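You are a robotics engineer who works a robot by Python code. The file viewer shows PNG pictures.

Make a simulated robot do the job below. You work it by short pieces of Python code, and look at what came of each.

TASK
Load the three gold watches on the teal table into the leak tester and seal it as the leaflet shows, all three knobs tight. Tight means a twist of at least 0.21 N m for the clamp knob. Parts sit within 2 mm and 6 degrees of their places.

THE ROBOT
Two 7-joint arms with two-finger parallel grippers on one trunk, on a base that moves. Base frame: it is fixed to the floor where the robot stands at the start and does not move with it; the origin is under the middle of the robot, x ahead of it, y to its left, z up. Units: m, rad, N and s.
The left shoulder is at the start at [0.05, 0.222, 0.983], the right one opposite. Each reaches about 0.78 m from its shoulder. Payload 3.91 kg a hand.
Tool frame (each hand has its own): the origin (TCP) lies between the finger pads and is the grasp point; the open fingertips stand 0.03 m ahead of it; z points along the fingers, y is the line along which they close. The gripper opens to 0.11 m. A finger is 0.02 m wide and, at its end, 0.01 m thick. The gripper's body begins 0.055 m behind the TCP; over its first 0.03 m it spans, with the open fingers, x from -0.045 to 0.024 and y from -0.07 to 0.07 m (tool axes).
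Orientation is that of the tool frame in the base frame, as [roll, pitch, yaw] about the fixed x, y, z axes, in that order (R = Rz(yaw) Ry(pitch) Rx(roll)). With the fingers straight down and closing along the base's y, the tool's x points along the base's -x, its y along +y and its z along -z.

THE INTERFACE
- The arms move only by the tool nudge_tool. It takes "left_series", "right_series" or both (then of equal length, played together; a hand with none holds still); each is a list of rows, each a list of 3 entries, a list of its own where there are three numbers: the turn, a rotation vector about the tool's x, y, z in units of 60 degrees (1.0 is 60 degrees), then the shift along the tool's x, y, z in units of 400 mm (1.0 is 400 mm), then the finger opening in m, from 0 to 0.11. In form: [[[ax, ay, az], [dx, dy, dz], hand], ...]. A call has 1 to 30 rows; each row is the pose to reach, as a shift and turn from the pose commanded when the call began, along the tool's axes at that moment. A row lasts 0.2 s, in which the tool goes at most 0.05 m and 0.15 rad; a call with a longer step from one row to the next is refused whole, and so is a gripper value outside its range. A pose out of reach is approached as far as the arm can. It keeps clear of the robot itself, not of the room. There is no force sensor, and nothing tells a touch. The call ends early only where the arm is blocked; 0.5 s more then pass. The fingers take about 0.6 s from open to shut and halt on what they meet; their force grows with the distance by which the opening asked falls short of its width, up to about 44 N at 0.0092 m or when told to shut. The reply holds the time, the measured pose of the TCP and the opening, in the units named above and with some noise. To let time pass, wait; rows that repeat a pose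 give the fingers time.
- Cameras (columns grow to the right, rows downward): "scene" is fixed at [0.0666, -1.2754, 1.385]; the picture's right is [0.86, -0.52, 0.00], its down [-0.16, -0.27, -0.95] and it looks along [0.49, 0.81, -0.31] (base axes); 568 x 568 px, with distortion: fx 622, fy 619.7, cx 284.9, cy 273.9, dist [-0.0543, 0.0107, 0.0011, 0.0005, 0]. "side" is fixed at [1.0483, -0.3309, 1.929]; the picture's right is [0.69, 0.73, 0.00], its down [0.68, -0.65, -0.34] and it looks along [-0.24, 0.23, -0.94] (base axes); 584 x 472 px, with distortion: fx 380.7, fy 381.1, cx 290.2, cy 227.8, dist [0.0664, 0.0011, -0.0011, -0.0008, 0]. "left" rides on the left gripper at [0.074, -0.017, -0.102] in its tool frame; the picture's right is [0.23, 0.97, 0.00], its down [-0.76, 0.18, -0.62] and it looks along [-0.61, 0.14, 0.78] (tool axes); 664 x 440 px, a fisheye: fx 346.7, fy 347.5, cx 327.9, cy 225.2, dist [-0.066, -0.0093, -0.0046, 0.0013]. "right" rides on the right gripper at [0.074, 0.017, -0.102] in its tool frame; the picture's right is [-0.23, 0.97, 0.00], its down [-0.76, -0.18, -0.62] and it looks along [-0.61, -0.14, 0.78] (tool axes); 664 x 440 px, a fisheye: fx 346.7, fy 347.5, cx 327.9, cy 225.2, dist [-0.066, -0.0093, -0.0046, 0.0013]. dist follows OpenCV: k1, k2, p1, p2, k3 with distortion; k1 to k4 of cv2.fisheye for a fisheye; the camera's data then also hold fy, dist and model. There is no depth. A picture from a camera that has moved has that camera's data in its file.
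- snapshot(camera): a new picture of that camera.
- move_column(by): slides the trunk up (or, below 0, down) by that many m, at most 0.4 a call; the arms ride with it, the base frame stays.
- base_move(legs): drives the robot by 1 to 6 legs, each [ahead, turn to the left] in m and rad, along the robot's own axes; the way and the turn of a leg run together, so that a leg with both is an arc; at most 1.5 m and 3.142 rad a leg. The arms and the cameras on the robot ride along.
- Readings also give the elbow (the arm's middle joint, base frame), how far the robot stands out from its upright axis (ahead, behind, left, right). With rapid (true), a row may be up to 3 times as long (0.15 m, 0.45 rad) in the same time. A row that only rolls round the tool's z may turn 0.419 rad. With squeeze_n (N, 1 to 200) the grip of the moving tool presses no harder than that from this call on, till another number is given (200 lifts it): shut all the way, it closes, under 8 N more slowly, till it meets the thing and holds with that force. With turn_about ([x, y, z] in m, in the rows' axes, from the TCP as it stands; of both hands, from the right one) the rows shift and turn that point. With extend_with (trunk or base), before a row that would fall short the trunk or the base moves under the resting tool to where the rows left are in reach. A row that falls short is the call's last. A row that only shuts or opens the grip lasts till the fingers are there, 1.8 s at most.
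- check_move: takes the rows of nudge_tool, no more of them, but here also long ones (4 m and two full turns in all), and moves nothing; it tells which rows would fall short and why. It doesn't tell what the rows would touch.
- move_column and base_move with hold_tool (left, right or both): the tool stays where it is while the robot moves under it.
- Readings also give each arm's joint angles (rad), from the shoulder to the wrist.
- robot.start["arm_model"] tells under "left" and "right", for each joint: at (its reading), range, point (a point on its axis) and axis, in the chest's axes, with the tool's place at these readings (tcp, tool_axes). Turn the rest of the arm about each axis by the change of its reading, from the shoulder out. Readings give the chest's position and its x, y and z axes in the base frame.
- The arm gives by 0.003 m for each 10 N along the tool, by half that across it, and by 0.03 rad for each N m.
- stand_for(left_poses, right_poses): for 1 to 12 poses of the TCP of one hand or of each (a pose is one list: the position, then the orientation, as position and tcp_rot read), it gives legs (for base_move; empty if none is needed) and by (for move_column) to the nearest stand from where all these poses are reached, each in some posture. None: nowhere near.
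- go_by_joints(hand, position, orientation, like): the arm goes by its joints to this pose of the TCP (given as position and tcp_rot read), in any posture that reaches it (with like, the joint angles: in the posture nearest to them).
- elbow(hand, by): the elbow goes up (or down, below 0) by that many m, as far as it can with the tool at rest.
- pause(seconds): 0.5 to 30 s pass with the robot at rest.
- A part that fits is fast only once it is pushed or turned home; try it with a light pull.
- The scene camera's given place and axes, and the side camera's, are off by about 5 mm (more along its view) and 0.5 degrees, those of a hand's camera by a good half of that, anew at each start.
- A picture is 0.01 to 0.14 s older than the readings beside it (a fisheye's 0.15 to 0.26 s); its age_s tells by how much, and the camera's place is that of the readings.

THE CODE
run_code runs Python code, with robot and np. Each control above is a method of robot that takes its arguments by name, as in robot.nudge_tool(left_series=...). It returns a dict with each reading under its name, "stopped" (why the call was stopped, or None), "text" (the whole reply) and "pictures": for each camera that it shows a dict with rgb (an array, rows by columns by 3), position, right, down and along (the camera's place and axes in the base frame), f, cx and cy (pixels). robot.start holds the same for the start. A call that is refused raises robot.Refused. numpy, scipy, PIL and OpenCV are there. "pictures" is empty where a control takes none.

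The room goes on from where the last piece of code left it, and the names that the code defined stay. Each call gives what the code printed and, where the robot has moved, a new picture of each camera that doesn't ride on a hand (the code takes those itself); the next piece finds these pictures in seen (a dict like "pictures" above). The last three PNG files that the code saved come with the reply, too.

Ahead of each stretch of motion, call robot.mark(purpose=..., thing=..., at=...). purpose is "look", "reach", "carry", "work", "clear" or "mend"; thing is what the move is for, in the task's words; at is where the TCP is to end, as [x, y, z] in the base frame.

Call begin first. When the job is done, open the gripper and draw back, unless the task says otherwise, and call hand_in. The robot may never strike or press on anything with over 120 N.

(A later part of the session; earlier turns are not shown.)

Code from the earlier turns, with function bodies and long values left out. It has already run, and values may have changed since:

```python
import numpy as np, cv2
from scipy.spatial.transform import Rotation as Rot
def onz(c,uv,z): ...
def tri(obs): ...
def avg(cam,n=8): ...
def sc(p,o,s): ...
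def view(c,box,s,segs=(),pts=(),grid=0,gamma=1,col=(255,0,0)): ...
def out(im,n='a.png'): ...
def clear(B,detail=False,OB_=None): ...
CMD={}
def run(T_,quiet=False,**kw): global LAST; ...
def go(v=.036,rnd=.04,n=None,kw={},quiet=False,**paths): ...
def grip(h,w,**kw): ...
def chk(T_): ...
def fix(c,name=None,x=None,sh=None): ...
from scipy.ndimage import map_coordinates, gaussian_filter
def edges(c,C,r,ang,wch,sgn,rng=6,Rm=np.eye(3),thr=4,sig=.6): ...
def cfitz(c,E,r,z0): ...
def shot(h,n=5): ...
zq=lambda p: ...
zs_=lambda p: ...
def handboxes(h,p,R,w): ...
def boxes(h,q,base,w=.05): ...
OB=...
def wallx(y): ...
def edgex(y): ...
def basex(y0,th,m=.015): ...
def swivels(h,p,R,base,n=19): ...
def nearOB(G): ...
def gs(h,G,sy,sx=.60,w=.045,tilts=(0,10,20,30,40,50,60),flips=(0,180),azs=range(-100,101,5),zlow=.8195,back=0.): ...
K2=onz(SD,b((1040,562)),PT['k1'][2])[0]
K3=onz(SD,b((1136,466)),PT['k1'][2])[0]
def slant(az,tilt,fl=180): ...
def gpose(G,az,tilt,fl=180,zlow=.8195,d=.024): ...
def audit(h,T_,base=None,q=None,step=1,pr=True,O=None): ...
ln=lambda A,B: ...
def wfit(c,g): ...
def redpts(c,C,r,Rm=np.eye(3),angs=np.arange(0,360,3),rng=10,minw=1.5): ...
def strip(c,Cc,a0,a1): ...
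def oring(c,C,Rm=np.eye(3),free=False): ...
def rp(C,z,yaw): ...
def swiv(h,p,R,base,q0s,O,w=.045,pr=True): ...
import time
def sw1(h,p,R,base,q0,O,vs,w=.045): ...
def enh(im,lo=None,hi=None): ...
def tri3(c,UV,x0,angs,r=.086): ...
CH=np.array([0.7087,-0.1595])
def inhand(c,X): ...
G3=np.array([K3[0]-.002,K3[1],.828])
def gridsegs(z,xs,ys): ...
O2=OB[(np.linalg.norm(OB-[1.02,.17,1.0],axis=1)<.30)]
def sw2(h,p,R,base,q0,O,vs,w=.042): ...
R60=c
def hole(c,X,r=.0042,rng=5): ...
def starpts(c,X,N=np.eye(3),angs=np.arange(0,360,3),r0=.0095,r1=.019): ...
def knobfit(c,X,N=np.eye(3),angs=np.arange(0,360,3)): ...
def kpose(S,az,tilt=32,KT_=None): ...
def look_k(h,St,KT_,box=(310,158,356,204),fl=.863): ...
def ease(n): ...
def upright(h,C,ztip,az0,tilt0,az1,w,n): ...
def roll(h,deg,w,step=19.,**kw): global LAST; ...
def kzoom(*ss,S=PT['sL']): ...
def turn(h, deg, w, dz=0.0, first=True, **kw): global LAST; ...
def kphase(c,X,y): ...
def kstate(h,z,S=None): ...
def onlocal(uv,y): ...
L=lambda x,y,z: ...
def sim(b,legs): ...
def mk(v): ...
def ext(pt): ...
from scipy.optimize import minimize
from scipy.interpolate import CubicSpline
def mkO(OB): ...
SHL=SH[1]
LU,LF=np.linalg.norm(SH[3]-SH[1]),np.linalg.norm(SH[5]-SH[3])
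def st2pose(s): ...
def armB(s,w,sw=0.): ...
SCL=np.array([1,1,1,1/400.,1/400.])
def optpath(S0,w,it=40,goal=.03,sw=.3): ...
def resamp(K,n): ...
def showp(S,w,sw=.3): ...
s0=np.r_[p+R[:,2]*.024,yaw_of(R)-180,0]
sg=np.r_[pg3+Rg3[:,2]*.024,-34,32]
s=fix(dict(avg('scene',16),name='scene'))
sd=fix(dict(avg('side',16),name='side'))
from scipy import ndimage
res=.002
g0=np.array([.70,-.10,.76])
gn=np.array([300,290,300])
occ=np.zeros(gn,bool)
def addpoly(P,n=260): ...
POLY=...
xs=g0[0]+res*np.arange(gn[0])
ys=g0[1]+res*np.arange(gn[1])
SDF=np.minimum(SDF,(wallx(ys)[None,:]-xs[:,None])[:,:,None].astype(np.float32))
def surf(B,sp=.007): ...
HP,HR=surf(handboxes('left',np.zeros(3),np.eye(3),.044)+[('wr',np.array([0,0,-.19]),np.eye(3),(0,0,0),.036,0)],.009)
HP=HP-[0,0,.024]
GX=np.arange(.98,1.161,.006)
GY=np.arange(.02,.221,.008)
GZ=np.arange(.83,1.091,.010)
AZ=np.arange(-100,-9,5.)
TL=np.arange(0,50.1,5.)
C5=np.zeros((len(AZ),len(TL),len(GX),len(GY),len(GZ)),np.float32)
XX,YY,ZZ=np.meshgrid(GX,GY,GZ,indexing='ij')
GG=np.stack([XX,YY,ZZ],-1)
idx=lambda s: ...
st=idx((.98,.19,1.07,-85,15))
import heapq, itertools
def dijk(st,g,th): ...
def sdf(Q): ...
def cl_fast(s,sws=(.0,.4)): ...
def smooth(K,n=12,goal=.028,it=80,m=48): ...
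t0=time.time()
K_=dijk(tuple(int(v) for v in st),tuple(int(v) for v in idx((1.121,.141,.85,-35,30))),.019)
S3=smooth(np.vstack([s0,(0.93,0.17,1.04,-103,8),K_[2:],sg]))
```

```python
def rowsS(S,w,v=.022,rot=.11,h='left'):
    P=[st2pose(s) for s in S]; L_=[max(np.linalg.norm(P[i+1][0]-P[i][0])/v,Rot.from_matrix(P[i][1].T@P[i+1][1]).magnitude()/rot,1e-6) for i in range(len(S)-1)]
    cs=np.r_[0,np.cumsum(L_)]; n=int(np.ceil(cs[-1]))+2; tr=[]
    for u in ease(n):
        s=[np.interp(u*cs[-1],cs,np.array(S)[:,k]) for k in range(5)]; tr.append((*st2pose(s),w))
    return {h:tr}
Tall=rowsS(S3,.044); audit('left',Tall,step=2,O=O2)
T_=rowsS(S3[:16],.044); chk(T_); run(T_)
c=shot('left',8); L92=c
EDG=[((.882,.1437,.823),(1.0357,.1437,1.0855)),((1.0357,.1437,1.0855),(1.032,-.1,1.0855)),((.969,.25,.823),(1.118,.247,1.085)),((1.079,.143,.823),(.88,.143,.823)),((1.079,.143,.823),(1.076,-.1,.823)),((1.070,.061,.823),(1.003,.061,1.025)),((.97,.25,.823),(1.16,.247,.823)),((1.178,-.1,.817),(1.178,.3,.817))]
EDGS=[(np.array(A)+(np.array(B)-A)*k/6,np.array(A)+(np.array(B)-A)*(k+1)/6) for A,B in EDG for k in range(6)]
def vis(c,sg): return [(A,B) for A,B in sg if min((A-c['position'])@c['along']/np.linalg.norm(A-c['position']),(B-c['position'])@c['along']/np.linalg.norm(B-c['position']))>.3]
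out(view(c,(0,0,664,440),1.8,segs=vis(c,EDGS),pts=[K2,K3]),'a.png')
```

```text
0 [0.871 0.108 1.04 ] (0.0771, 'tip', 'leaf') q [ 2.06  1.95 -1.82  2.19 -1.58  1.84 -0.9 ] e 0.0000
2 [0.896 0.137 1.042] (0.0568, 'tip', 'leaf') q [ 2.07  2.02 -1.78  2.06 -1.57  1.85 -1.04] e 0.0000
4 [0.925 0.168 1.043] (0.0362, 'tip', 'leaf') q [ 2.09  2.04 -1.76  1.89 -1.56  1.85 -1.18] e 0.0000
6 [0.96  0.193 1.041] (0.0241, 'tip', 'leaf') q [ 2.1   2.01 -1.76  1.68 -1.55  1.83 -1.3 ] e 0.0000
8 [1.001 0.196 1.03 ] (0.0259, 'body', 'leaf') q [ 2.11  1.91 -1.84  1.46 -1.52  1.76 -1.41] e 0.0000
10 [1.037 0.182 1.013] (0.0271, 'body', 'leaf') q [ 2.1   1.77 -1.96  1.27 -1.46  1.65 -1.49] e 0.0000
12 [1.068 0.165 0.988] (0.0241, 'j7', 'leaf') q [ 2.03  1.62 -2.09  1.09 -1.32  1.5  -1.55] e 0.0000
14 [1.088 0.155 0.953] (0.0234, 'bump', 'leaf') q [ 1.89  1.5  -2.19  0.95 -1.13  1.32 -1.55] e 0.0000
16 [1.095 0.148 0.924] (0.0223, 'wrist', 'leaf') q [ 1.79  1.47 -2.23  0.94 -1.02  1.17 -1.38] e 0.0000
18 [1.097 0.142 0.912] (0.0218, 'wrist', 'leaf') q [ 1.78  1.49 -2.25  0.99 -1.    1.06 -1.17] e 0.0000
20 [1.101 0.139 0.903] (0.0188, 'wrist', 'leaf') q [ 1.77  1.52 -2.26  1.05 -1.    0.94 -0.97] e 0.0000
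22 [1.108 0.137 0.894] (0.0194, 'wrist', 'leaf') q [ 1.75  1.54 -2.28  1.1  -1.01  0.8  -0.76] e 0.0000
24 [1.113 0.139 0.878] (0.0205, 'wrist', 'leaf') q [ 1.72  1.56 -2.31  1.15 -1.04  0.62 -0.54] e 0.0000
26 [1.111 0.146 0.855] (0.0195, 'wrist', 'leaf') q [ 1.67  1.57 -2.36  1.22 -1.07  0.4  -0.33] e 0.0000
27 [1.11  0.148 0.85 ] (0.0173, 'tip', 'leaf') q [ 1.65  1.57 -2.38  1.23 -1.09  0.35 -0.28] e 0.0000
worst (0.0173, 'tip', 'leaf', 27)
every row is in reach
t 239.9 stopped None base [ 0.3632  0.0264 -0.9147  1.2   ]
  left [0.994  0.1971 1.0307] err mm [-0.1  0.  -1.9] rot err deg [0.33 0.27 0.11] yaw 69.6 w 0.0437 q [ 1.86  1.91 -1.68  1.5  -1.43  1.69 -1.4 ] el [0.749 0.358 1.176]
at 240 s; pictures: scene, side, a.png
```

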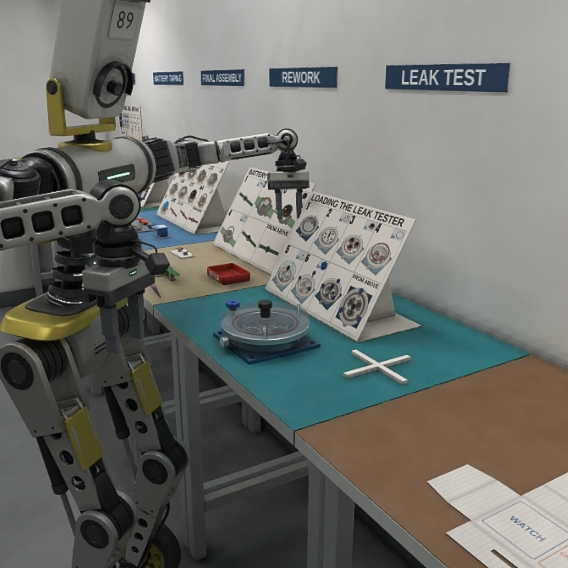

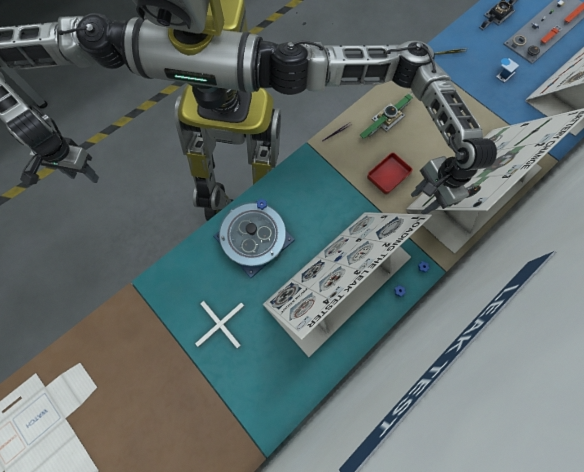

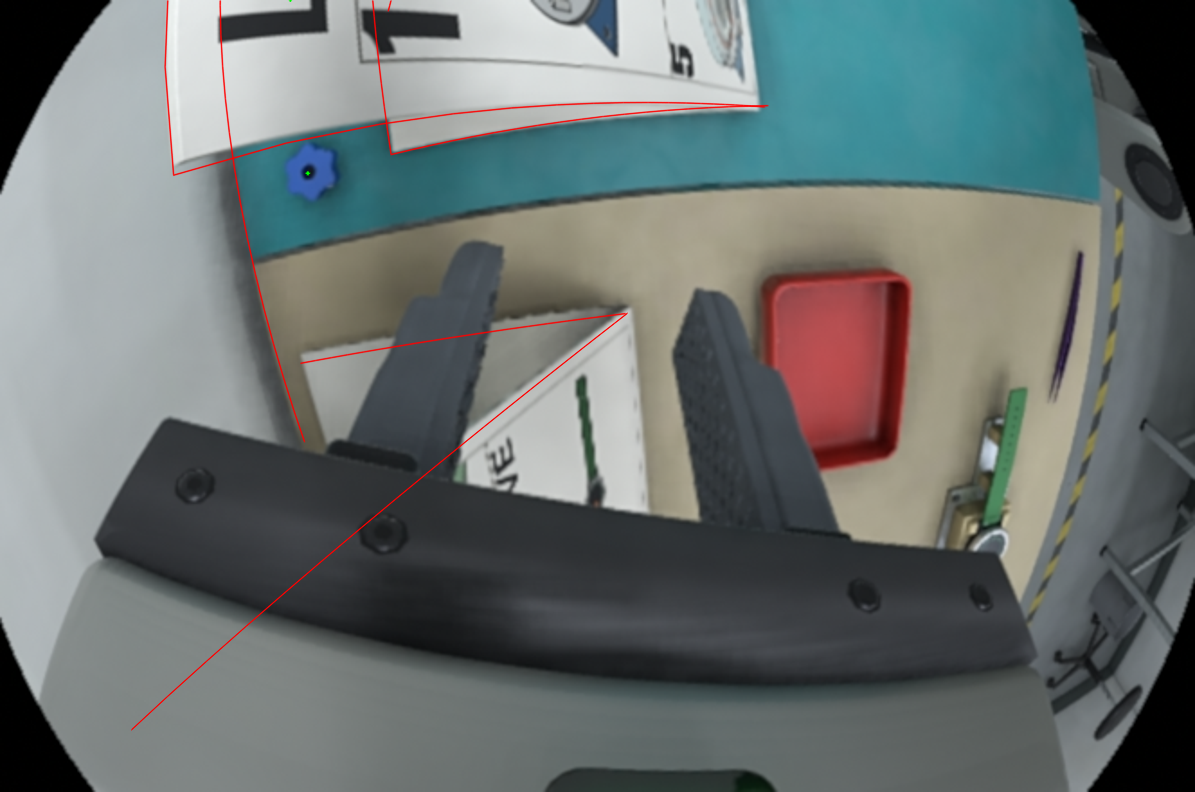

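```python
T_=rowsS(S3[15:44],.044,v=.018); audit('left',T_,pr=False,O=O2); chk(T_); run(T_)
c=shot('left',8); L93=c
for z in(.835,.838): X,v=knobfit(c,(G3[0],G3[1],z))
out(view(c,(0,0,664,440),1.8,segs=vis(c,EDGS),pts=[K2,K3]),'a.png')
print(S3[43].round(3))
```

```text
worst (0.0191, 'wrist', 'leaf', 15)
every row is in reach
t 244.5 stopped None base [ 0.3632  0.0264 -0.9147  1.2   ]
  left [1.1128 0.1402 0.8787] err mm [-0.3  2.1 -2.1] rot err deg [0.1  0.35 0.2 ] yaw 134.0 w 0.0437 q [ 1.42  1.56 -2.    1.14 -1.03  0.65 -0.56] el [0.819 0.287 1.189]
knob hole [1.12033 0.1392  0.00421] 0.08 star r 0.01425 phase 26.2 dist 0.1644
knob hole [1.12066 0.13914 0.00414] 0.08 star r 0.01398 phase 26.2 dist 0.1614
[  1.12    0.13    0.859 -46.296  26.045]
at 244 s; pictures: scene, side, a.png
```

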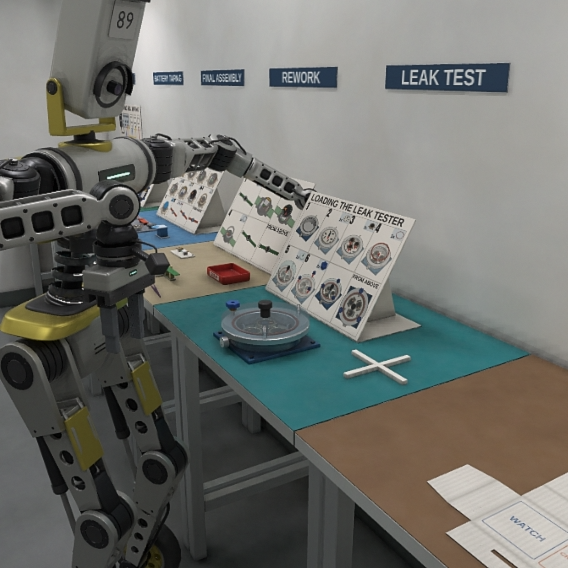

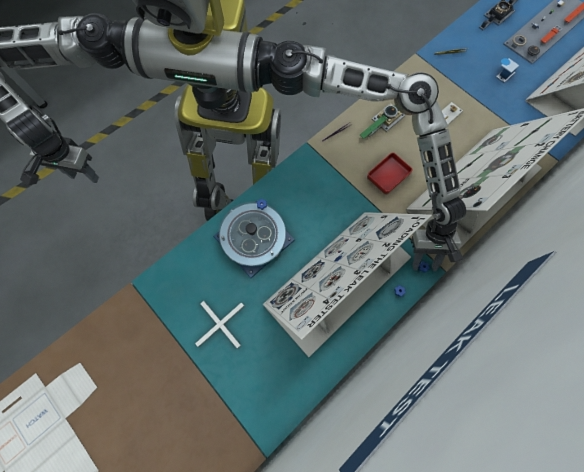

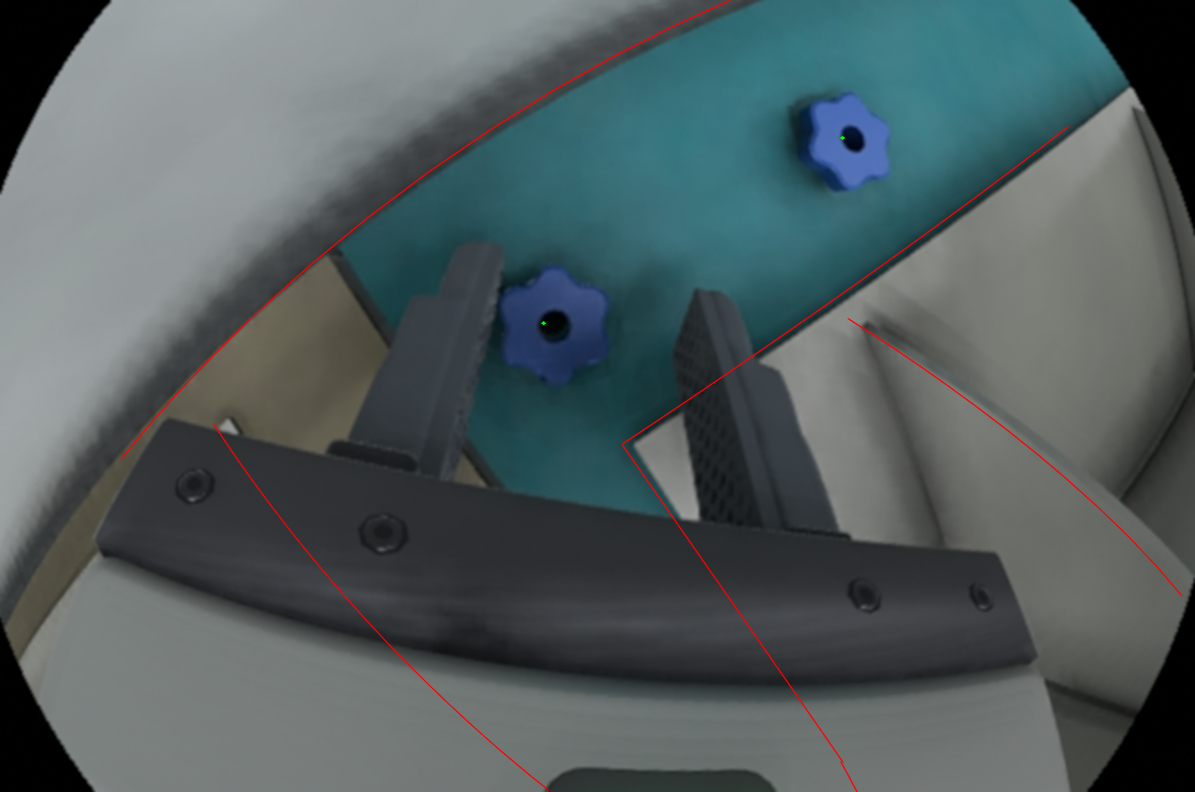

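```python
c=L93
for z in(.834,.837,.840):
    a=hole(c,(1.1205,.1392,z),rng=6)[0][0]; b_=hole(c,(1.119,.0335+(z-.835)*.6,z),rng=6)[0][0]; print(z,a.round(4),b_.round(4),np.linalg.norm(a[:2]-b_[:2]).round(4),np.linalg.norm(K2-K3).round(4))
G3=np.array([1.1206,0.1391,.83]); pg3,Rg3=gpose(G3,-34,31,180,zlow=.822)
sg3=np.r_[pg3+Rg3[:,2]*.024,-34,31]
T_=rowsS([S3[43],(1.1208,.1365,.848,-39,29),sg3],.044,v=.012,rot=.08); audit('left',T_,O=O2); chk(T_)
```

```text
0.834 [1.1202 0.1392 0.0042] [1.1191 0.0327 0.0041] 0.1065 0.1041
0.837 [1.1206 0.1392 0.0041] [1.1195 0.0346 0.0041] 0.1046 0.1041
0.84 [1.1209 0.1391 0.0041] [1.1198 0.0365 0.004 ] 0.1027 0.1041
0 [1.113 0.139 0.879] (0.0208, 'wrist', 'leaf') q [ 1.42  1.56 -2.    1.16 -1.05  0.62 -0.53] e 0.0000
1 [1.112 0.141 0.875] (0.0208, 'wrist', 'leaf') q [ 1.41  1.57 -2.01  1.18 -1.07  0.57 -0.47] e 0.0000
2 [1.112 0.143 0.87 ] (0.0216, 'wrist', 'leaf') q [ 1.4   1.58 -2.02  1.2  -1.09  0.51 -0.39] e 0.0000
3 [1.111 0.145 0.862] (0.0212, 'tip', 'leaf') q [ 1.38  1.58 -2.04  1.22 -1.11  0.45 -0.32] e 0.0000
4 [1.111 0.146 0.856] (0.0198, 'tip', 'leaf') q [ 1.37  1.57 -2.05  1.23 -1.13  0.4  -0.27] e 0.0000
5 [1.11  0.146 0.853] (0.0191, 'tip', 'leaf') q [ 1.36  1.57 -2.06  1.23 -1.14  0.38 -0.24] e 0.0000
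worst (0.0191, 'tip', 'leaf', 5)
every row is in reach
at 244 s; pictures: scene, side
```

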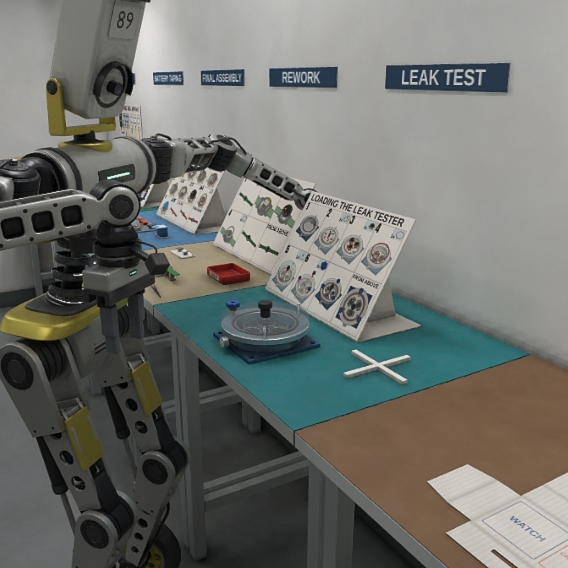

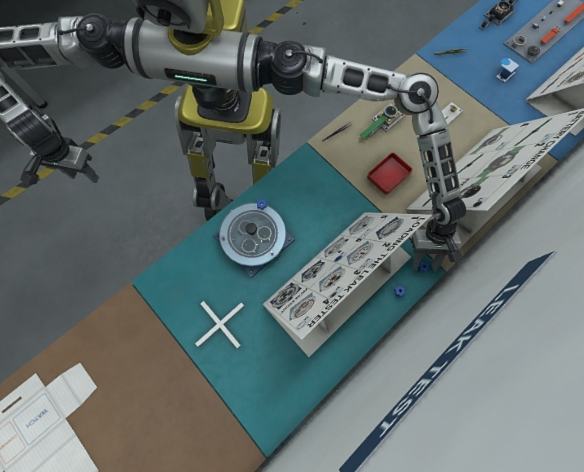

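```python
run(T_)
c=shot('left',8); L94=c
X,v=knobfit(c,(G3[0],G3[1],.8375))
out(view(c,(0,0,664,440),1.6,segs=vis(c,EDGS),pts=[X]),'a.png')
sd=fix(dict(avg('side',10),name='side')); out(view(sd,(385,180,495,300),7),'b.png')
```

```text
t 245.9 stopped None base [ 0.3631  0.0264 -0.9147  1.2   ]
  left [1.1091 0.1476 0.8521] err mm [-1.3  1.6 -0.8] rot err deg [0.04 0.11 0.01] yaw 146.0 w 0.0437 q [ 1.34  1.57 -2.05  1.23 -1.14  0.38 -0.24] el [0.816 0.293 1.188]
knob hole [1.12058 0.13951 0.00415] 0.03 star r 0.01348 phase 26.6 dist 0.1351
at 246 s; pictures: scene, side, a.png, b.png
```

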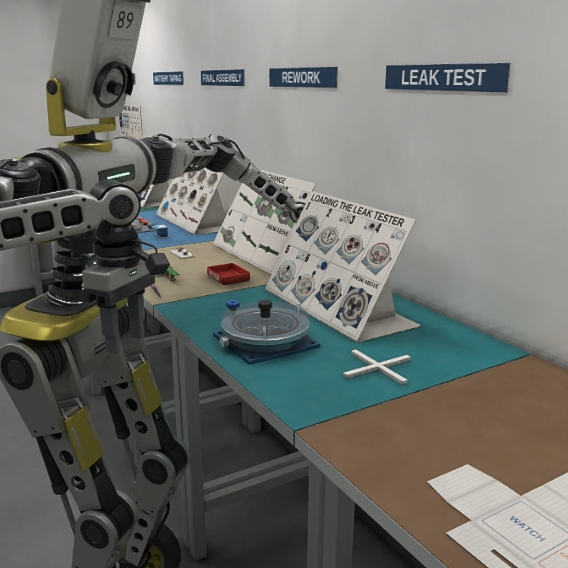

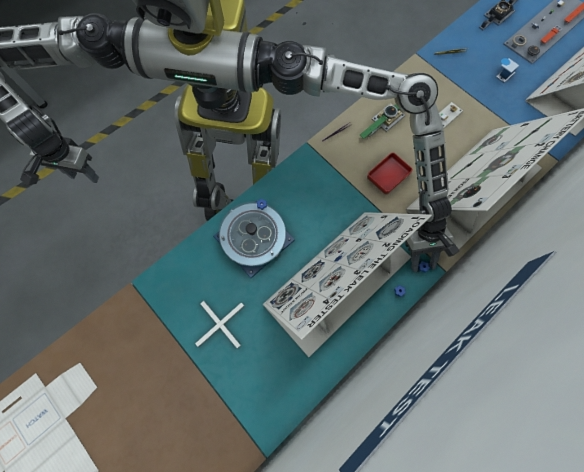

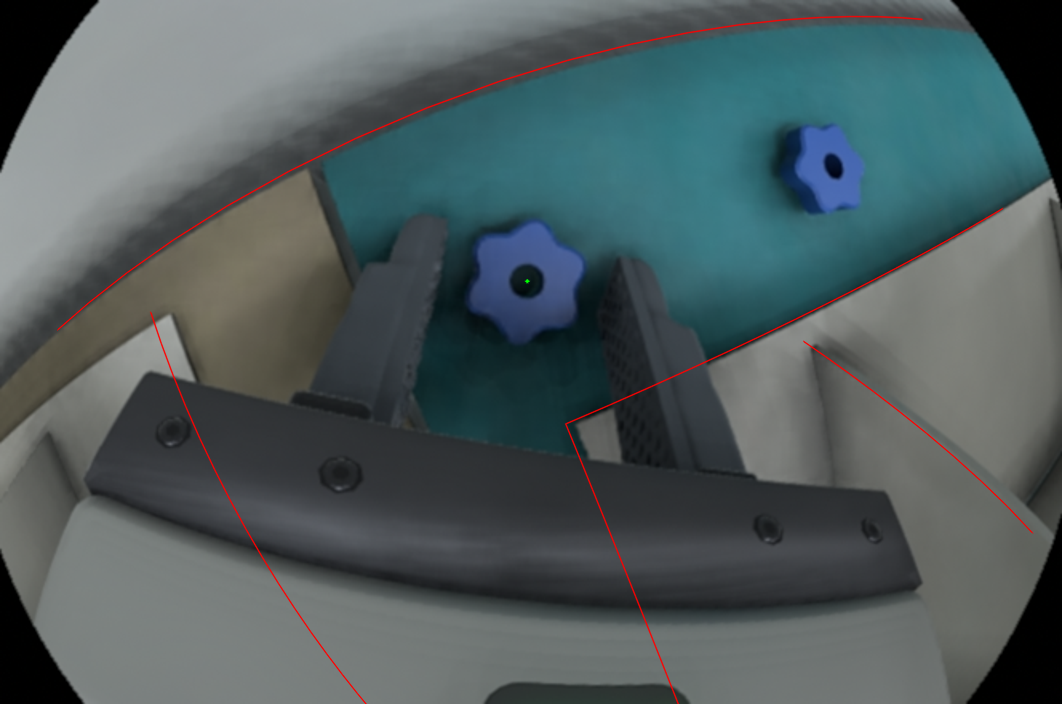

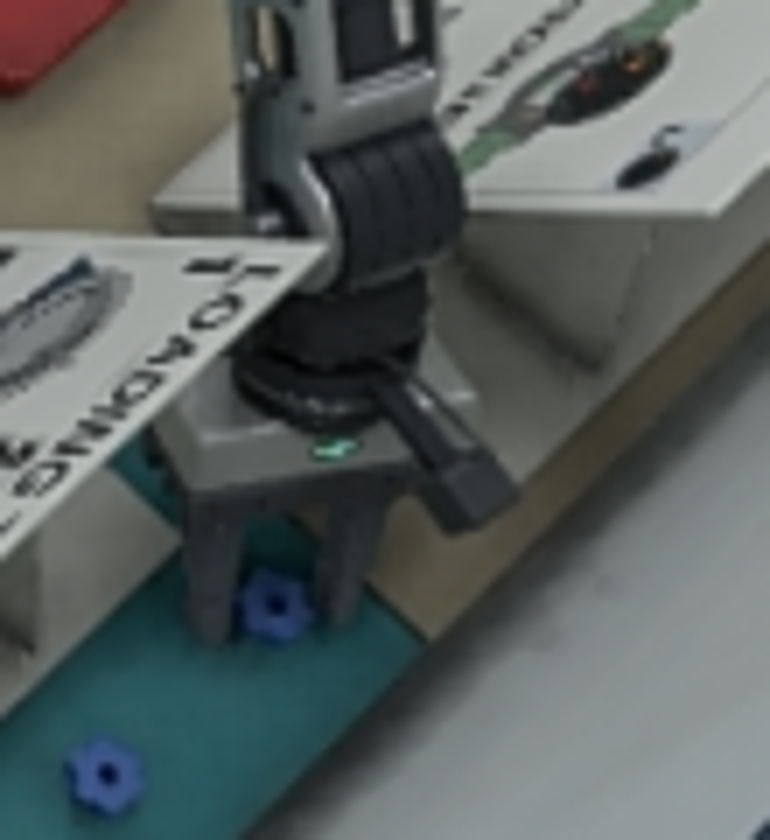

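```python
grip('left',0.0,squeeze_n=35)
c=shot('left',8); L95=c
X,v=knobfit(c,(G3[0],G3[1],.8372),angs=np.r_[np.arange(-90,25,3),np.arange(90,205,3)])
p,R=CMD['left']; KT3=(X-p)@R; print(KT3.round(4)); TL3=31
SRs=np.array([0.6645,-0.2320,0.888]); SFs=np.array([0.7950,-0.1605,0.888])
Rh=slant(-110,TL3,180); Gh=SRs+[0,0,.04]-Rh@KT3+Rh[:,2]*.024
Sout=np.vstack([sg3,(1.1208,.1365,.85,-39,29),S3[43:9:-1]])
tail=resamp([Sout[-1],(0.89,0.14,1.015,-112,17),(0.80,0.0,1.0,-111,25),(0.70,-0.18,.98,-110,31),(*(Gh+[0,0,.03]),-110,31),(*Gh,-110,31)],40)
tail[1:-1]=gaussian_filter(np.vstack([2*tail[0]-tail[6:0:-1],tail,2*tail[-1]-tail[-2:-8:-1]]),(1.5,0))[7:-7]
def rowsV(S,w,vs,rot=.11,h='left'):
    P=[st2pose(s) for s in S]; L_=[max(np.linalg.norm(P[i+1][0]-P[i][0])/vs[i],Rot.from_matrix(P[i][1].T@P[i+1][1]).magnitude()/rot,1e-6) for i in range(len(S)-1)]
    cs=np.r_[0,np.cumsum(L_)]; n=int(np.ceil(cs[-1]))+2
    return {h:[(*st2pose([np.interp(u*cs[-1],cs,np.array(S)[:,k]) for k in range(5)]),w) for u in ease(n)]}
Sall=np.vstack([Sout,tail[1:]]); vs=np.r_[np.full(len(Sout),.019),np.minimum(.038,.019+.003*np.arange(len(tail)))]
T_=rowsV(Sall,0.0,vs); print(len(T_['left'])); audit('left',{'left':[(a,b_,.03) for a,b_,_ in T_['left']]},step=3); chk(T_)
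out(view(c,(240,100,430,260),4,pts=[X]),'a.png')
```

```text
t 247.3 stopped None base [ 0.3632  0.0263 -0.9147  1.2   ]
  left [1.1096 0.1477 0.8522] err mm [-0.8  1.7 -0.7] rot err deg [0.04 0.11 0.01] yaw 146.0 w 0.0271 q [ 1.34  1.57 -2.05  1.23 -1.14  0.38 -0.24] el [0.816 0.289 1.189]
knob hole [1.12099 0.13871 0.00422] 0.05 star r 0.01371 phase 27.6 dist 0.1355
[0.003  0.0001 0.0201]
39
0 [1.111 0.145 0.86 ] (0.0219, 'wrist', 'leaf') q [ 1.36  1.58 -2.03  1.22 -1.12  0.43 -0.3 ] e 0.0000
3 [1.111 0.137 0.889] (0.0204, 'wrist', 'leaf') q [ 1.43  1.55 -1.96  1.12 -1.04  0.74 -0.66] e 0.0000
6 [1.1   0.139 0.904] (0.0196, 'wrist', 'leaf') q [ 1.47  1.53 -1.92  1.04 -1.04  0.97 -0.98] e 0.0000
9 [1.096 0.145 0.919] (0.0226, 'wrist', 'leaf') q [ 1.5   1.49 -1.9   0.96 -1.07  1.16 -1.29] e 0.0000
12 [1.086 0.156 0.957] (0.0233, 'bump', 'leaf') q [ 1.59  1.52 -1.83  0.97 -1.19  1.36 -1.54] e 0.0000
15 [1.056 0.172 1.001] (0.0254, 'bump', 'leaf') q [ 1.68  1.67 -1.72  1.17 -1.33  1.52 -1.53] e 0.0000
18 [1.01  0.193 1.027] (0.0265, 'body', 'leaf') q [ 1.71  1.85 -1.62  1.41 -1.37  1.62 -1.45] e 0.0000
21 [0.958 0.192 1.041] (0.0296, 'tip', 'leaf') q [ 1.71  2.   -1.56  1.7  -1.4   1.67 -1.31] e 0.0000
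24 [0.908 0.157 1.039] (0.0514, 'tip', 'leaf') q [ 1.73  2.08 -1.58  1.93 -1.35  1.62 -1.17] e 0.0000
27 [0.848 0.077 1.03 ] (0.0912, 'body', 'leaf') q [ 1.74  2.05 -1.65  2.19 -1.31  1.44 -0.89] e 0.0000
30 [ 0.788 -0.018  1.018] (0.1327, 'body', 'leaf') q [ 1.73  1.82 -1.75  2.38 -1.4   1.18 -0.51] e 0.0000
33 [ 0.734 -0.116  1.007] (0.1712, 'body', 'leaf') q [ 1.67  1.42 -1.8   2.4  -1.64  0.96 -0.03] e 0.0000
36 [ 0.678 -0.207  0.977] (0.1412, 'fore1', 'leaf') q [ 1.56  0.98 -1.8   2.27 -1.93  0.88  0.39] e 0.0000
38 [ 0.669 -0.22   0.944] (0.1327, 'fore1', 'leaf') q [ 1.47  0.9  -1.83  2.21 -2.06  0.84  0.46] e 0.0000
worst (0.0193, 'wrist', 'leaf', 5)
every row is in reach
at 247 s; pictures: scene, side, a.png
```

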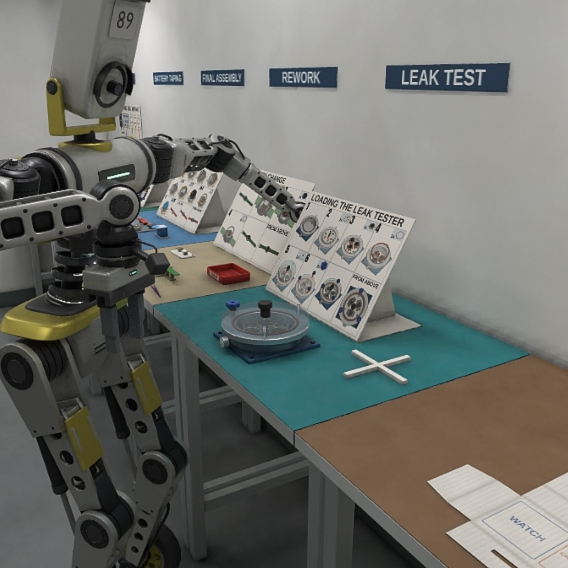

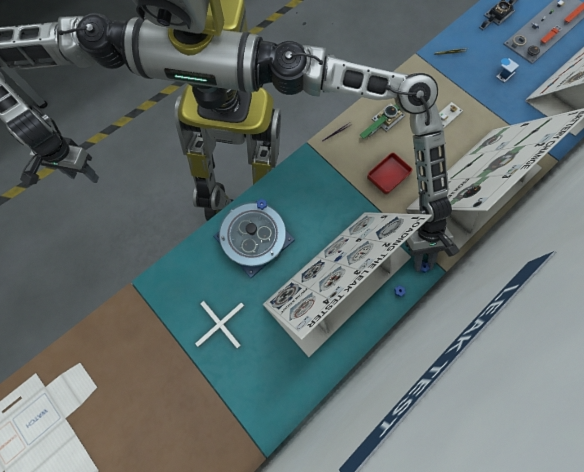

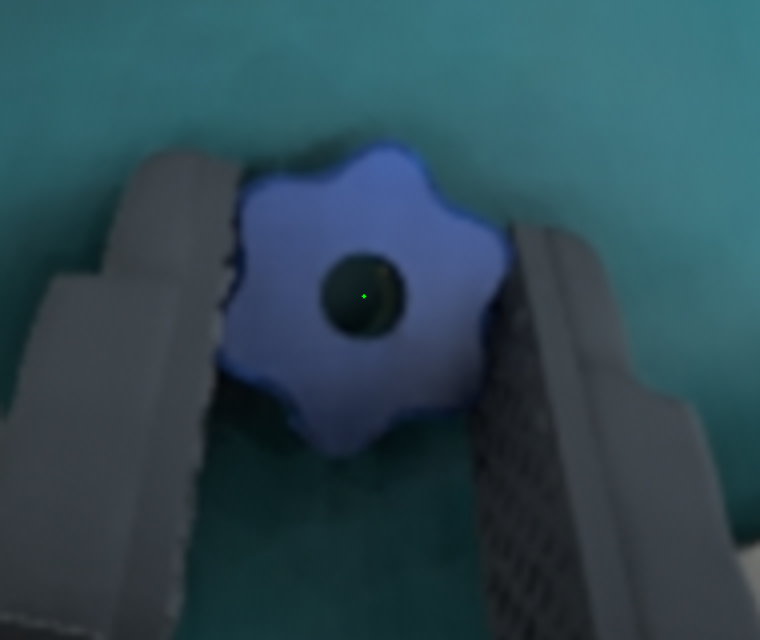

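```python
vs=np.r_[np.full(len(Sout),.025),np.minimum(.046,.025+.005*np.arange(len(tail)))]
T_=rowsV(Sall,0.0,vs,rot=.138); print(len(T_['left']))
if len(T_['left'])>30:
    k=len(Sout)+2; Ta=rowsV(Sall[:k+1],0.0,np.full(k+1,.021),rot=.12); parts=[Ta,rowsV(Sall[k:],0.0,np.full(99,.038))]
else: parts=[T_]
robot.mark(purpose='carry',thing='clamp knob',at=[float(SRs[0]),float(SRs[1]),0.92])
for T1 in parts:
    audit('left',{'left':[(a,b_,.03) for a,b_,_ in T1['left']]},pr=False); chk(T1); o=run(T1)
    if o['stopped']: break
c=shot('left',8); L96=c
p,R=CMD['left']; Xk=p+R@KT3
out(view(c,(0,0,664,440),1.5,pts=[SRs,Xk]),'a.png')
out(view(c,(308,151,354,197),18,pts=[SRs,Xk,Xk-[0,0,.018]],gamma=.8),'b.png')
E=edges(c,(*CH,.865),.096,np.arange(0,360,3),(1,0,0),-1,rng=7,thr=8); print(cfitz(c,E,.0961,.865) if len(E)>8 else len(E),Xk)
s=fix(dict(avg('scene',12),name='scene')); out(view(s,(205,255,325,365),8,gamma=.8),'c.png')
```

```text
31
worst (0.0191, 'wrist', 'leaf', 5)
every row is in reach
t 252.5 stopped None base [ 0.3635  0.0254 -0.9148  1.2042]
  left [0.9156 0.1615 1.0393] err mm [-0.4 -1.5 -0.5] rot err deg [0.35 0.14 0.26] yaw 68.3 w 0.0271 q [ 1.8   2.07 -1.63  1.9  -1.39  1.65 -1.18] el [0.711 0.383 1.176]
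worst (0.0544, 'tip', 'leaf', 0)
every row is in reach
t 256.0 stopped None base [ 0.3629  0.0249 -0.9148  1.2081]
  left [ 0.6697 -0.2189  0.9427] err mm [ 0.7  1.  -1. ] rot err deg [ 0.29  0.45 -0.03] yaw 70.3 w 0.0271 q [ 1.53  0.88 -1.92  2.2  -2.07  0.78  0.49] el [0.866 0.098 1.191]
(array([ 0.70750196, -0.16037709,  0.8676256 ]), 0.07, 27) [ 0.6645 -0.232   0.928 ]
at 256 s; pictures: scene, side, a.png, b.png, c.png
```

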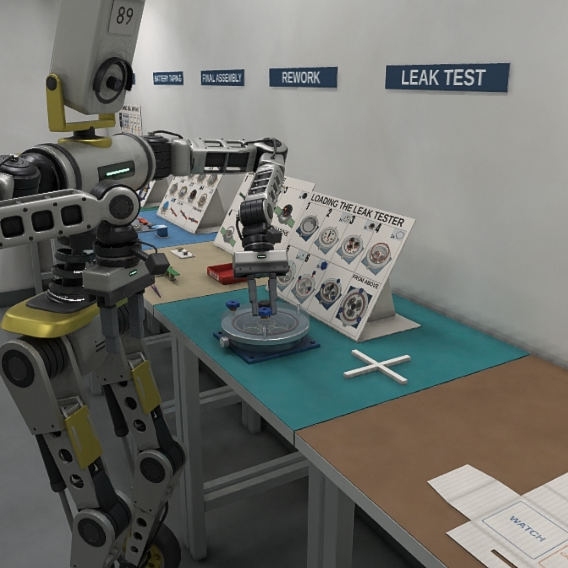

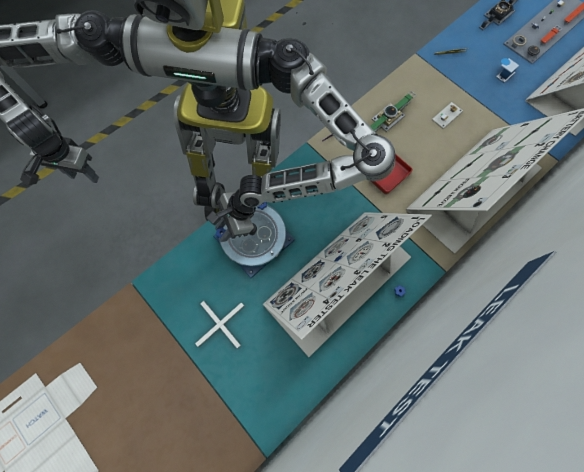

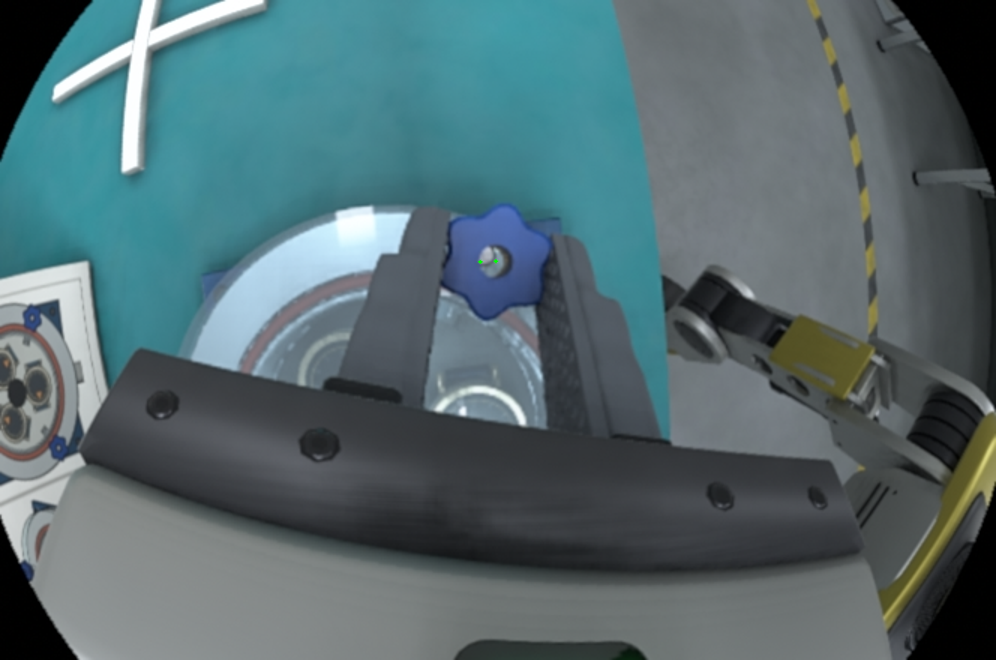

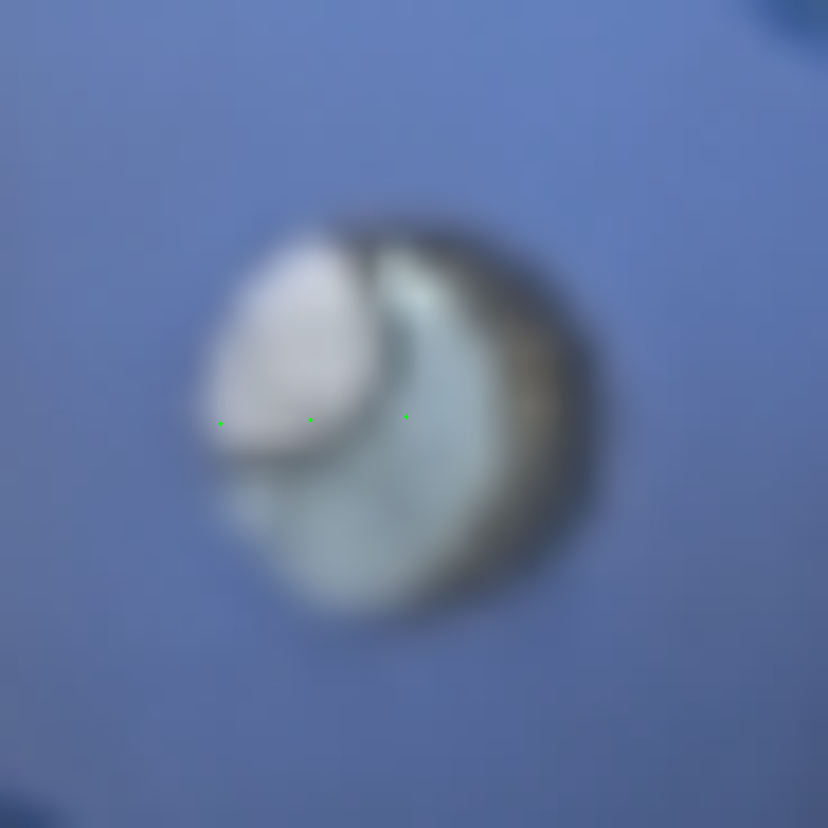

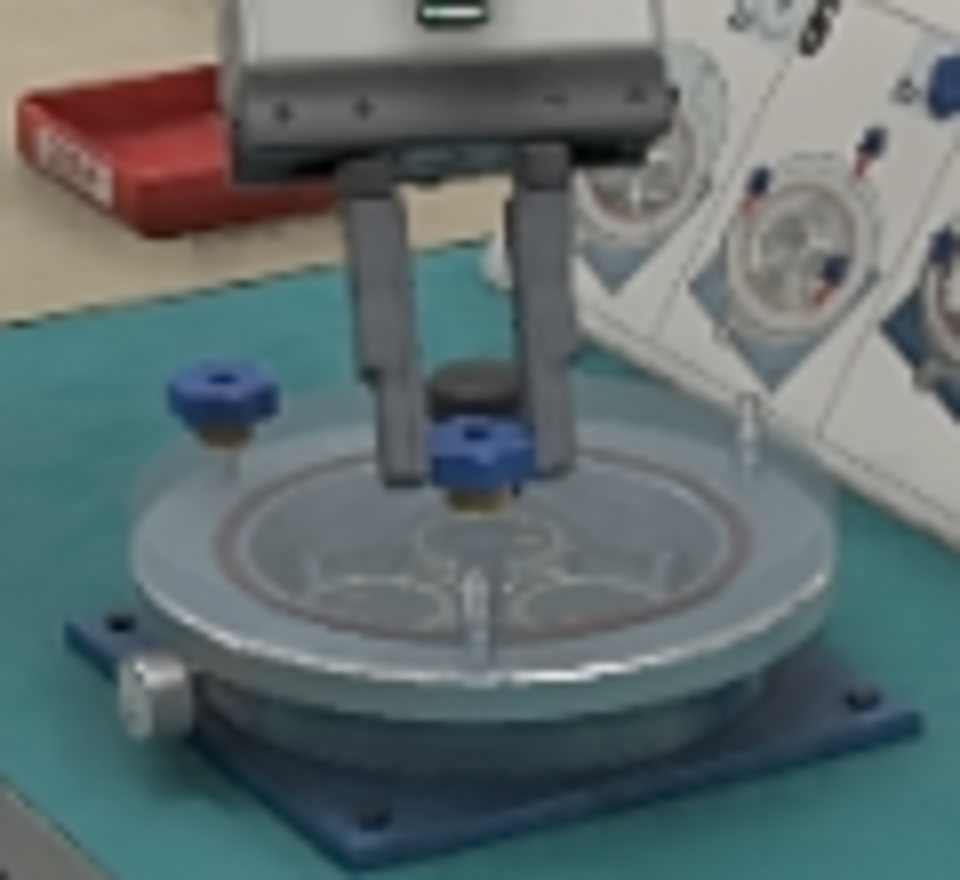

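```python
def kpose(S,az,tilt,KT_): R=slant(az,tilt,180); return np.array(S)-R@KT_,R
St=onz(L96,np.array([sc((266,343),(308,151),18)]),.891)[0]; print(St.round(4))
ph,Rh=kpose(np.r_[St[:2],.891+.018+.004],-110,TL3,KT3)
go(left=[(ph,Rh,0)],n=4)
c=shot('left',8); L97=c
p,R=CMD['left']; Xk=p+R@KT3
E=edges(c,(*CH,.865),.096,np.arange(0,360,3),(1,0,0),-1,rng=7,thr=8); print(cfitz(c,E,.0961,.865) if len(E)>8 else len(E),Xk)
out(view(c,(308,151,354,197),18,pts=[St,Xk,Xk-[0,0,.018]],gamma=.8),'b.png')
s=fix(dict(avg('scene',12),name='scene')); out(view(s,(240,290,290,345),14,gamma=.8),'c.png')
```

```text
[ 0.6632 -0.234   0.891 ]
t 257.0 stopped None base [ 0.3629  0.0248 -0.9147  1.2081]
  left [ 0.6696 -0.2214  0.9275] err mm [ 1.9  0.6 -1.2] rot err deg [ 0.29  0.45 -0.03] yaw 70.3 w 0.0271 q [ 1.49  0.87 -1.93  2.17 -2.12  0.76  0.5 ] el [0.864 0.09  1.184]
(array([ 0.70657224, -0.16072635,  0.86464084]), 0.11, 31) [ 0.66321424 -0.23403909  0.913     ]
at 257 s; pictures: scene, side, b.png, c.png
```

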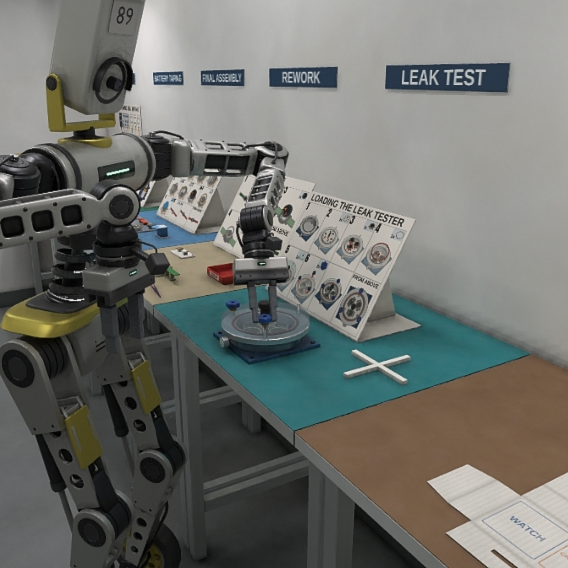

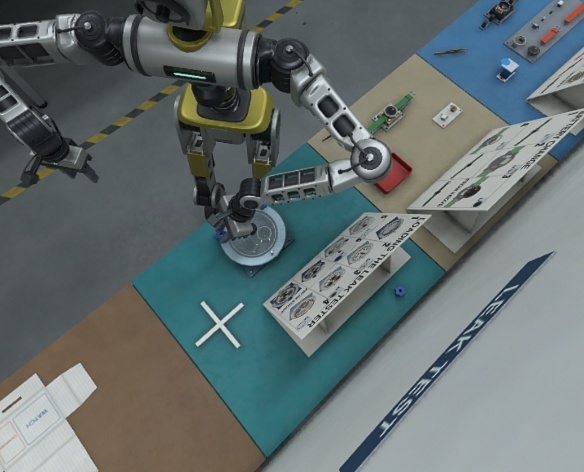

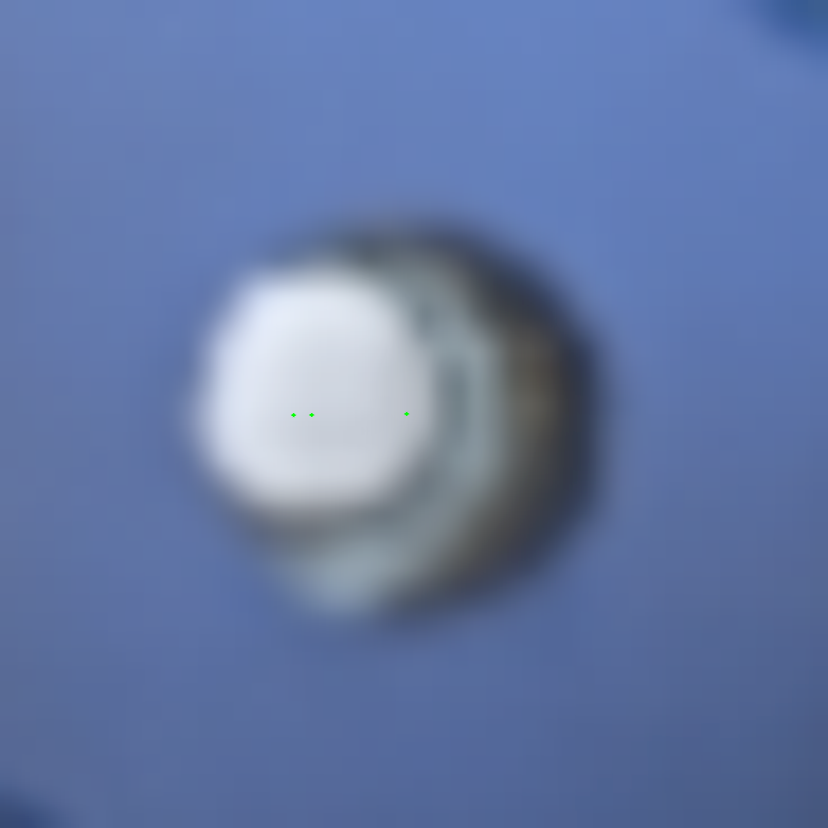

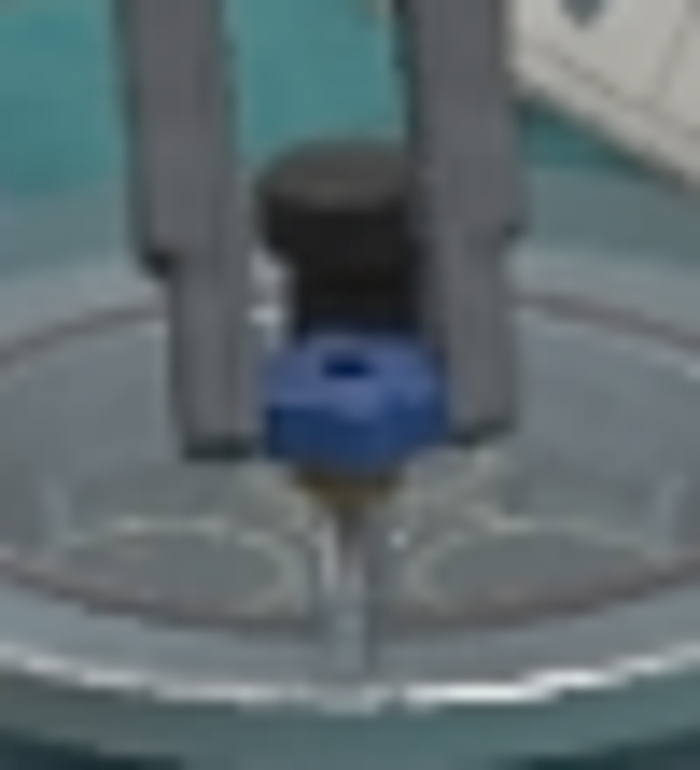

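```python
St=onz(L97,np.array([sc((312,387),(308,151),18)]),.8897)[0]; print(St.round(4))
p1,_=kpose(np.r_[St[:2],.8897+.018+.002],-110,TL3,KT3); p2,_=kpose(np.r_[St[:2],.8985],-110,TL3,KT3)
run({'left':[(p1,Rh,0),(p1+(p2-p1)*.15,Rh,0),(p1+(p2-p1)*.5,Rh,0),(p1+(p2-p1)*.8,Rh,0),(p2,Rh,0)]})
L98=look_k('left',St,KT3,box=(308,151,354,197))
```

```text
[ 0.6625 -0.2346  0.8897]
t 258.2 stopped None base [ 0.3627  0.0254 -0.9147  1.2082]
  left [ 0.6686 -0.2223  0.9163] err mm [1.6 0.3 2.1] rot err deg [-0.05  0.36  0.03] yaw 70.2 w 0.0271 q [ 1.46  0.86 -1.93  2.15 -2.16  0.75  0.51] el [0.865 0.088 1.178]
flange (array([ 0.70584621, -0.16098128,  0.86300079]), 0.07, 26) knob top over flange 0.0355
at 258 s; pictures: scene, side, b.png, c.png
```

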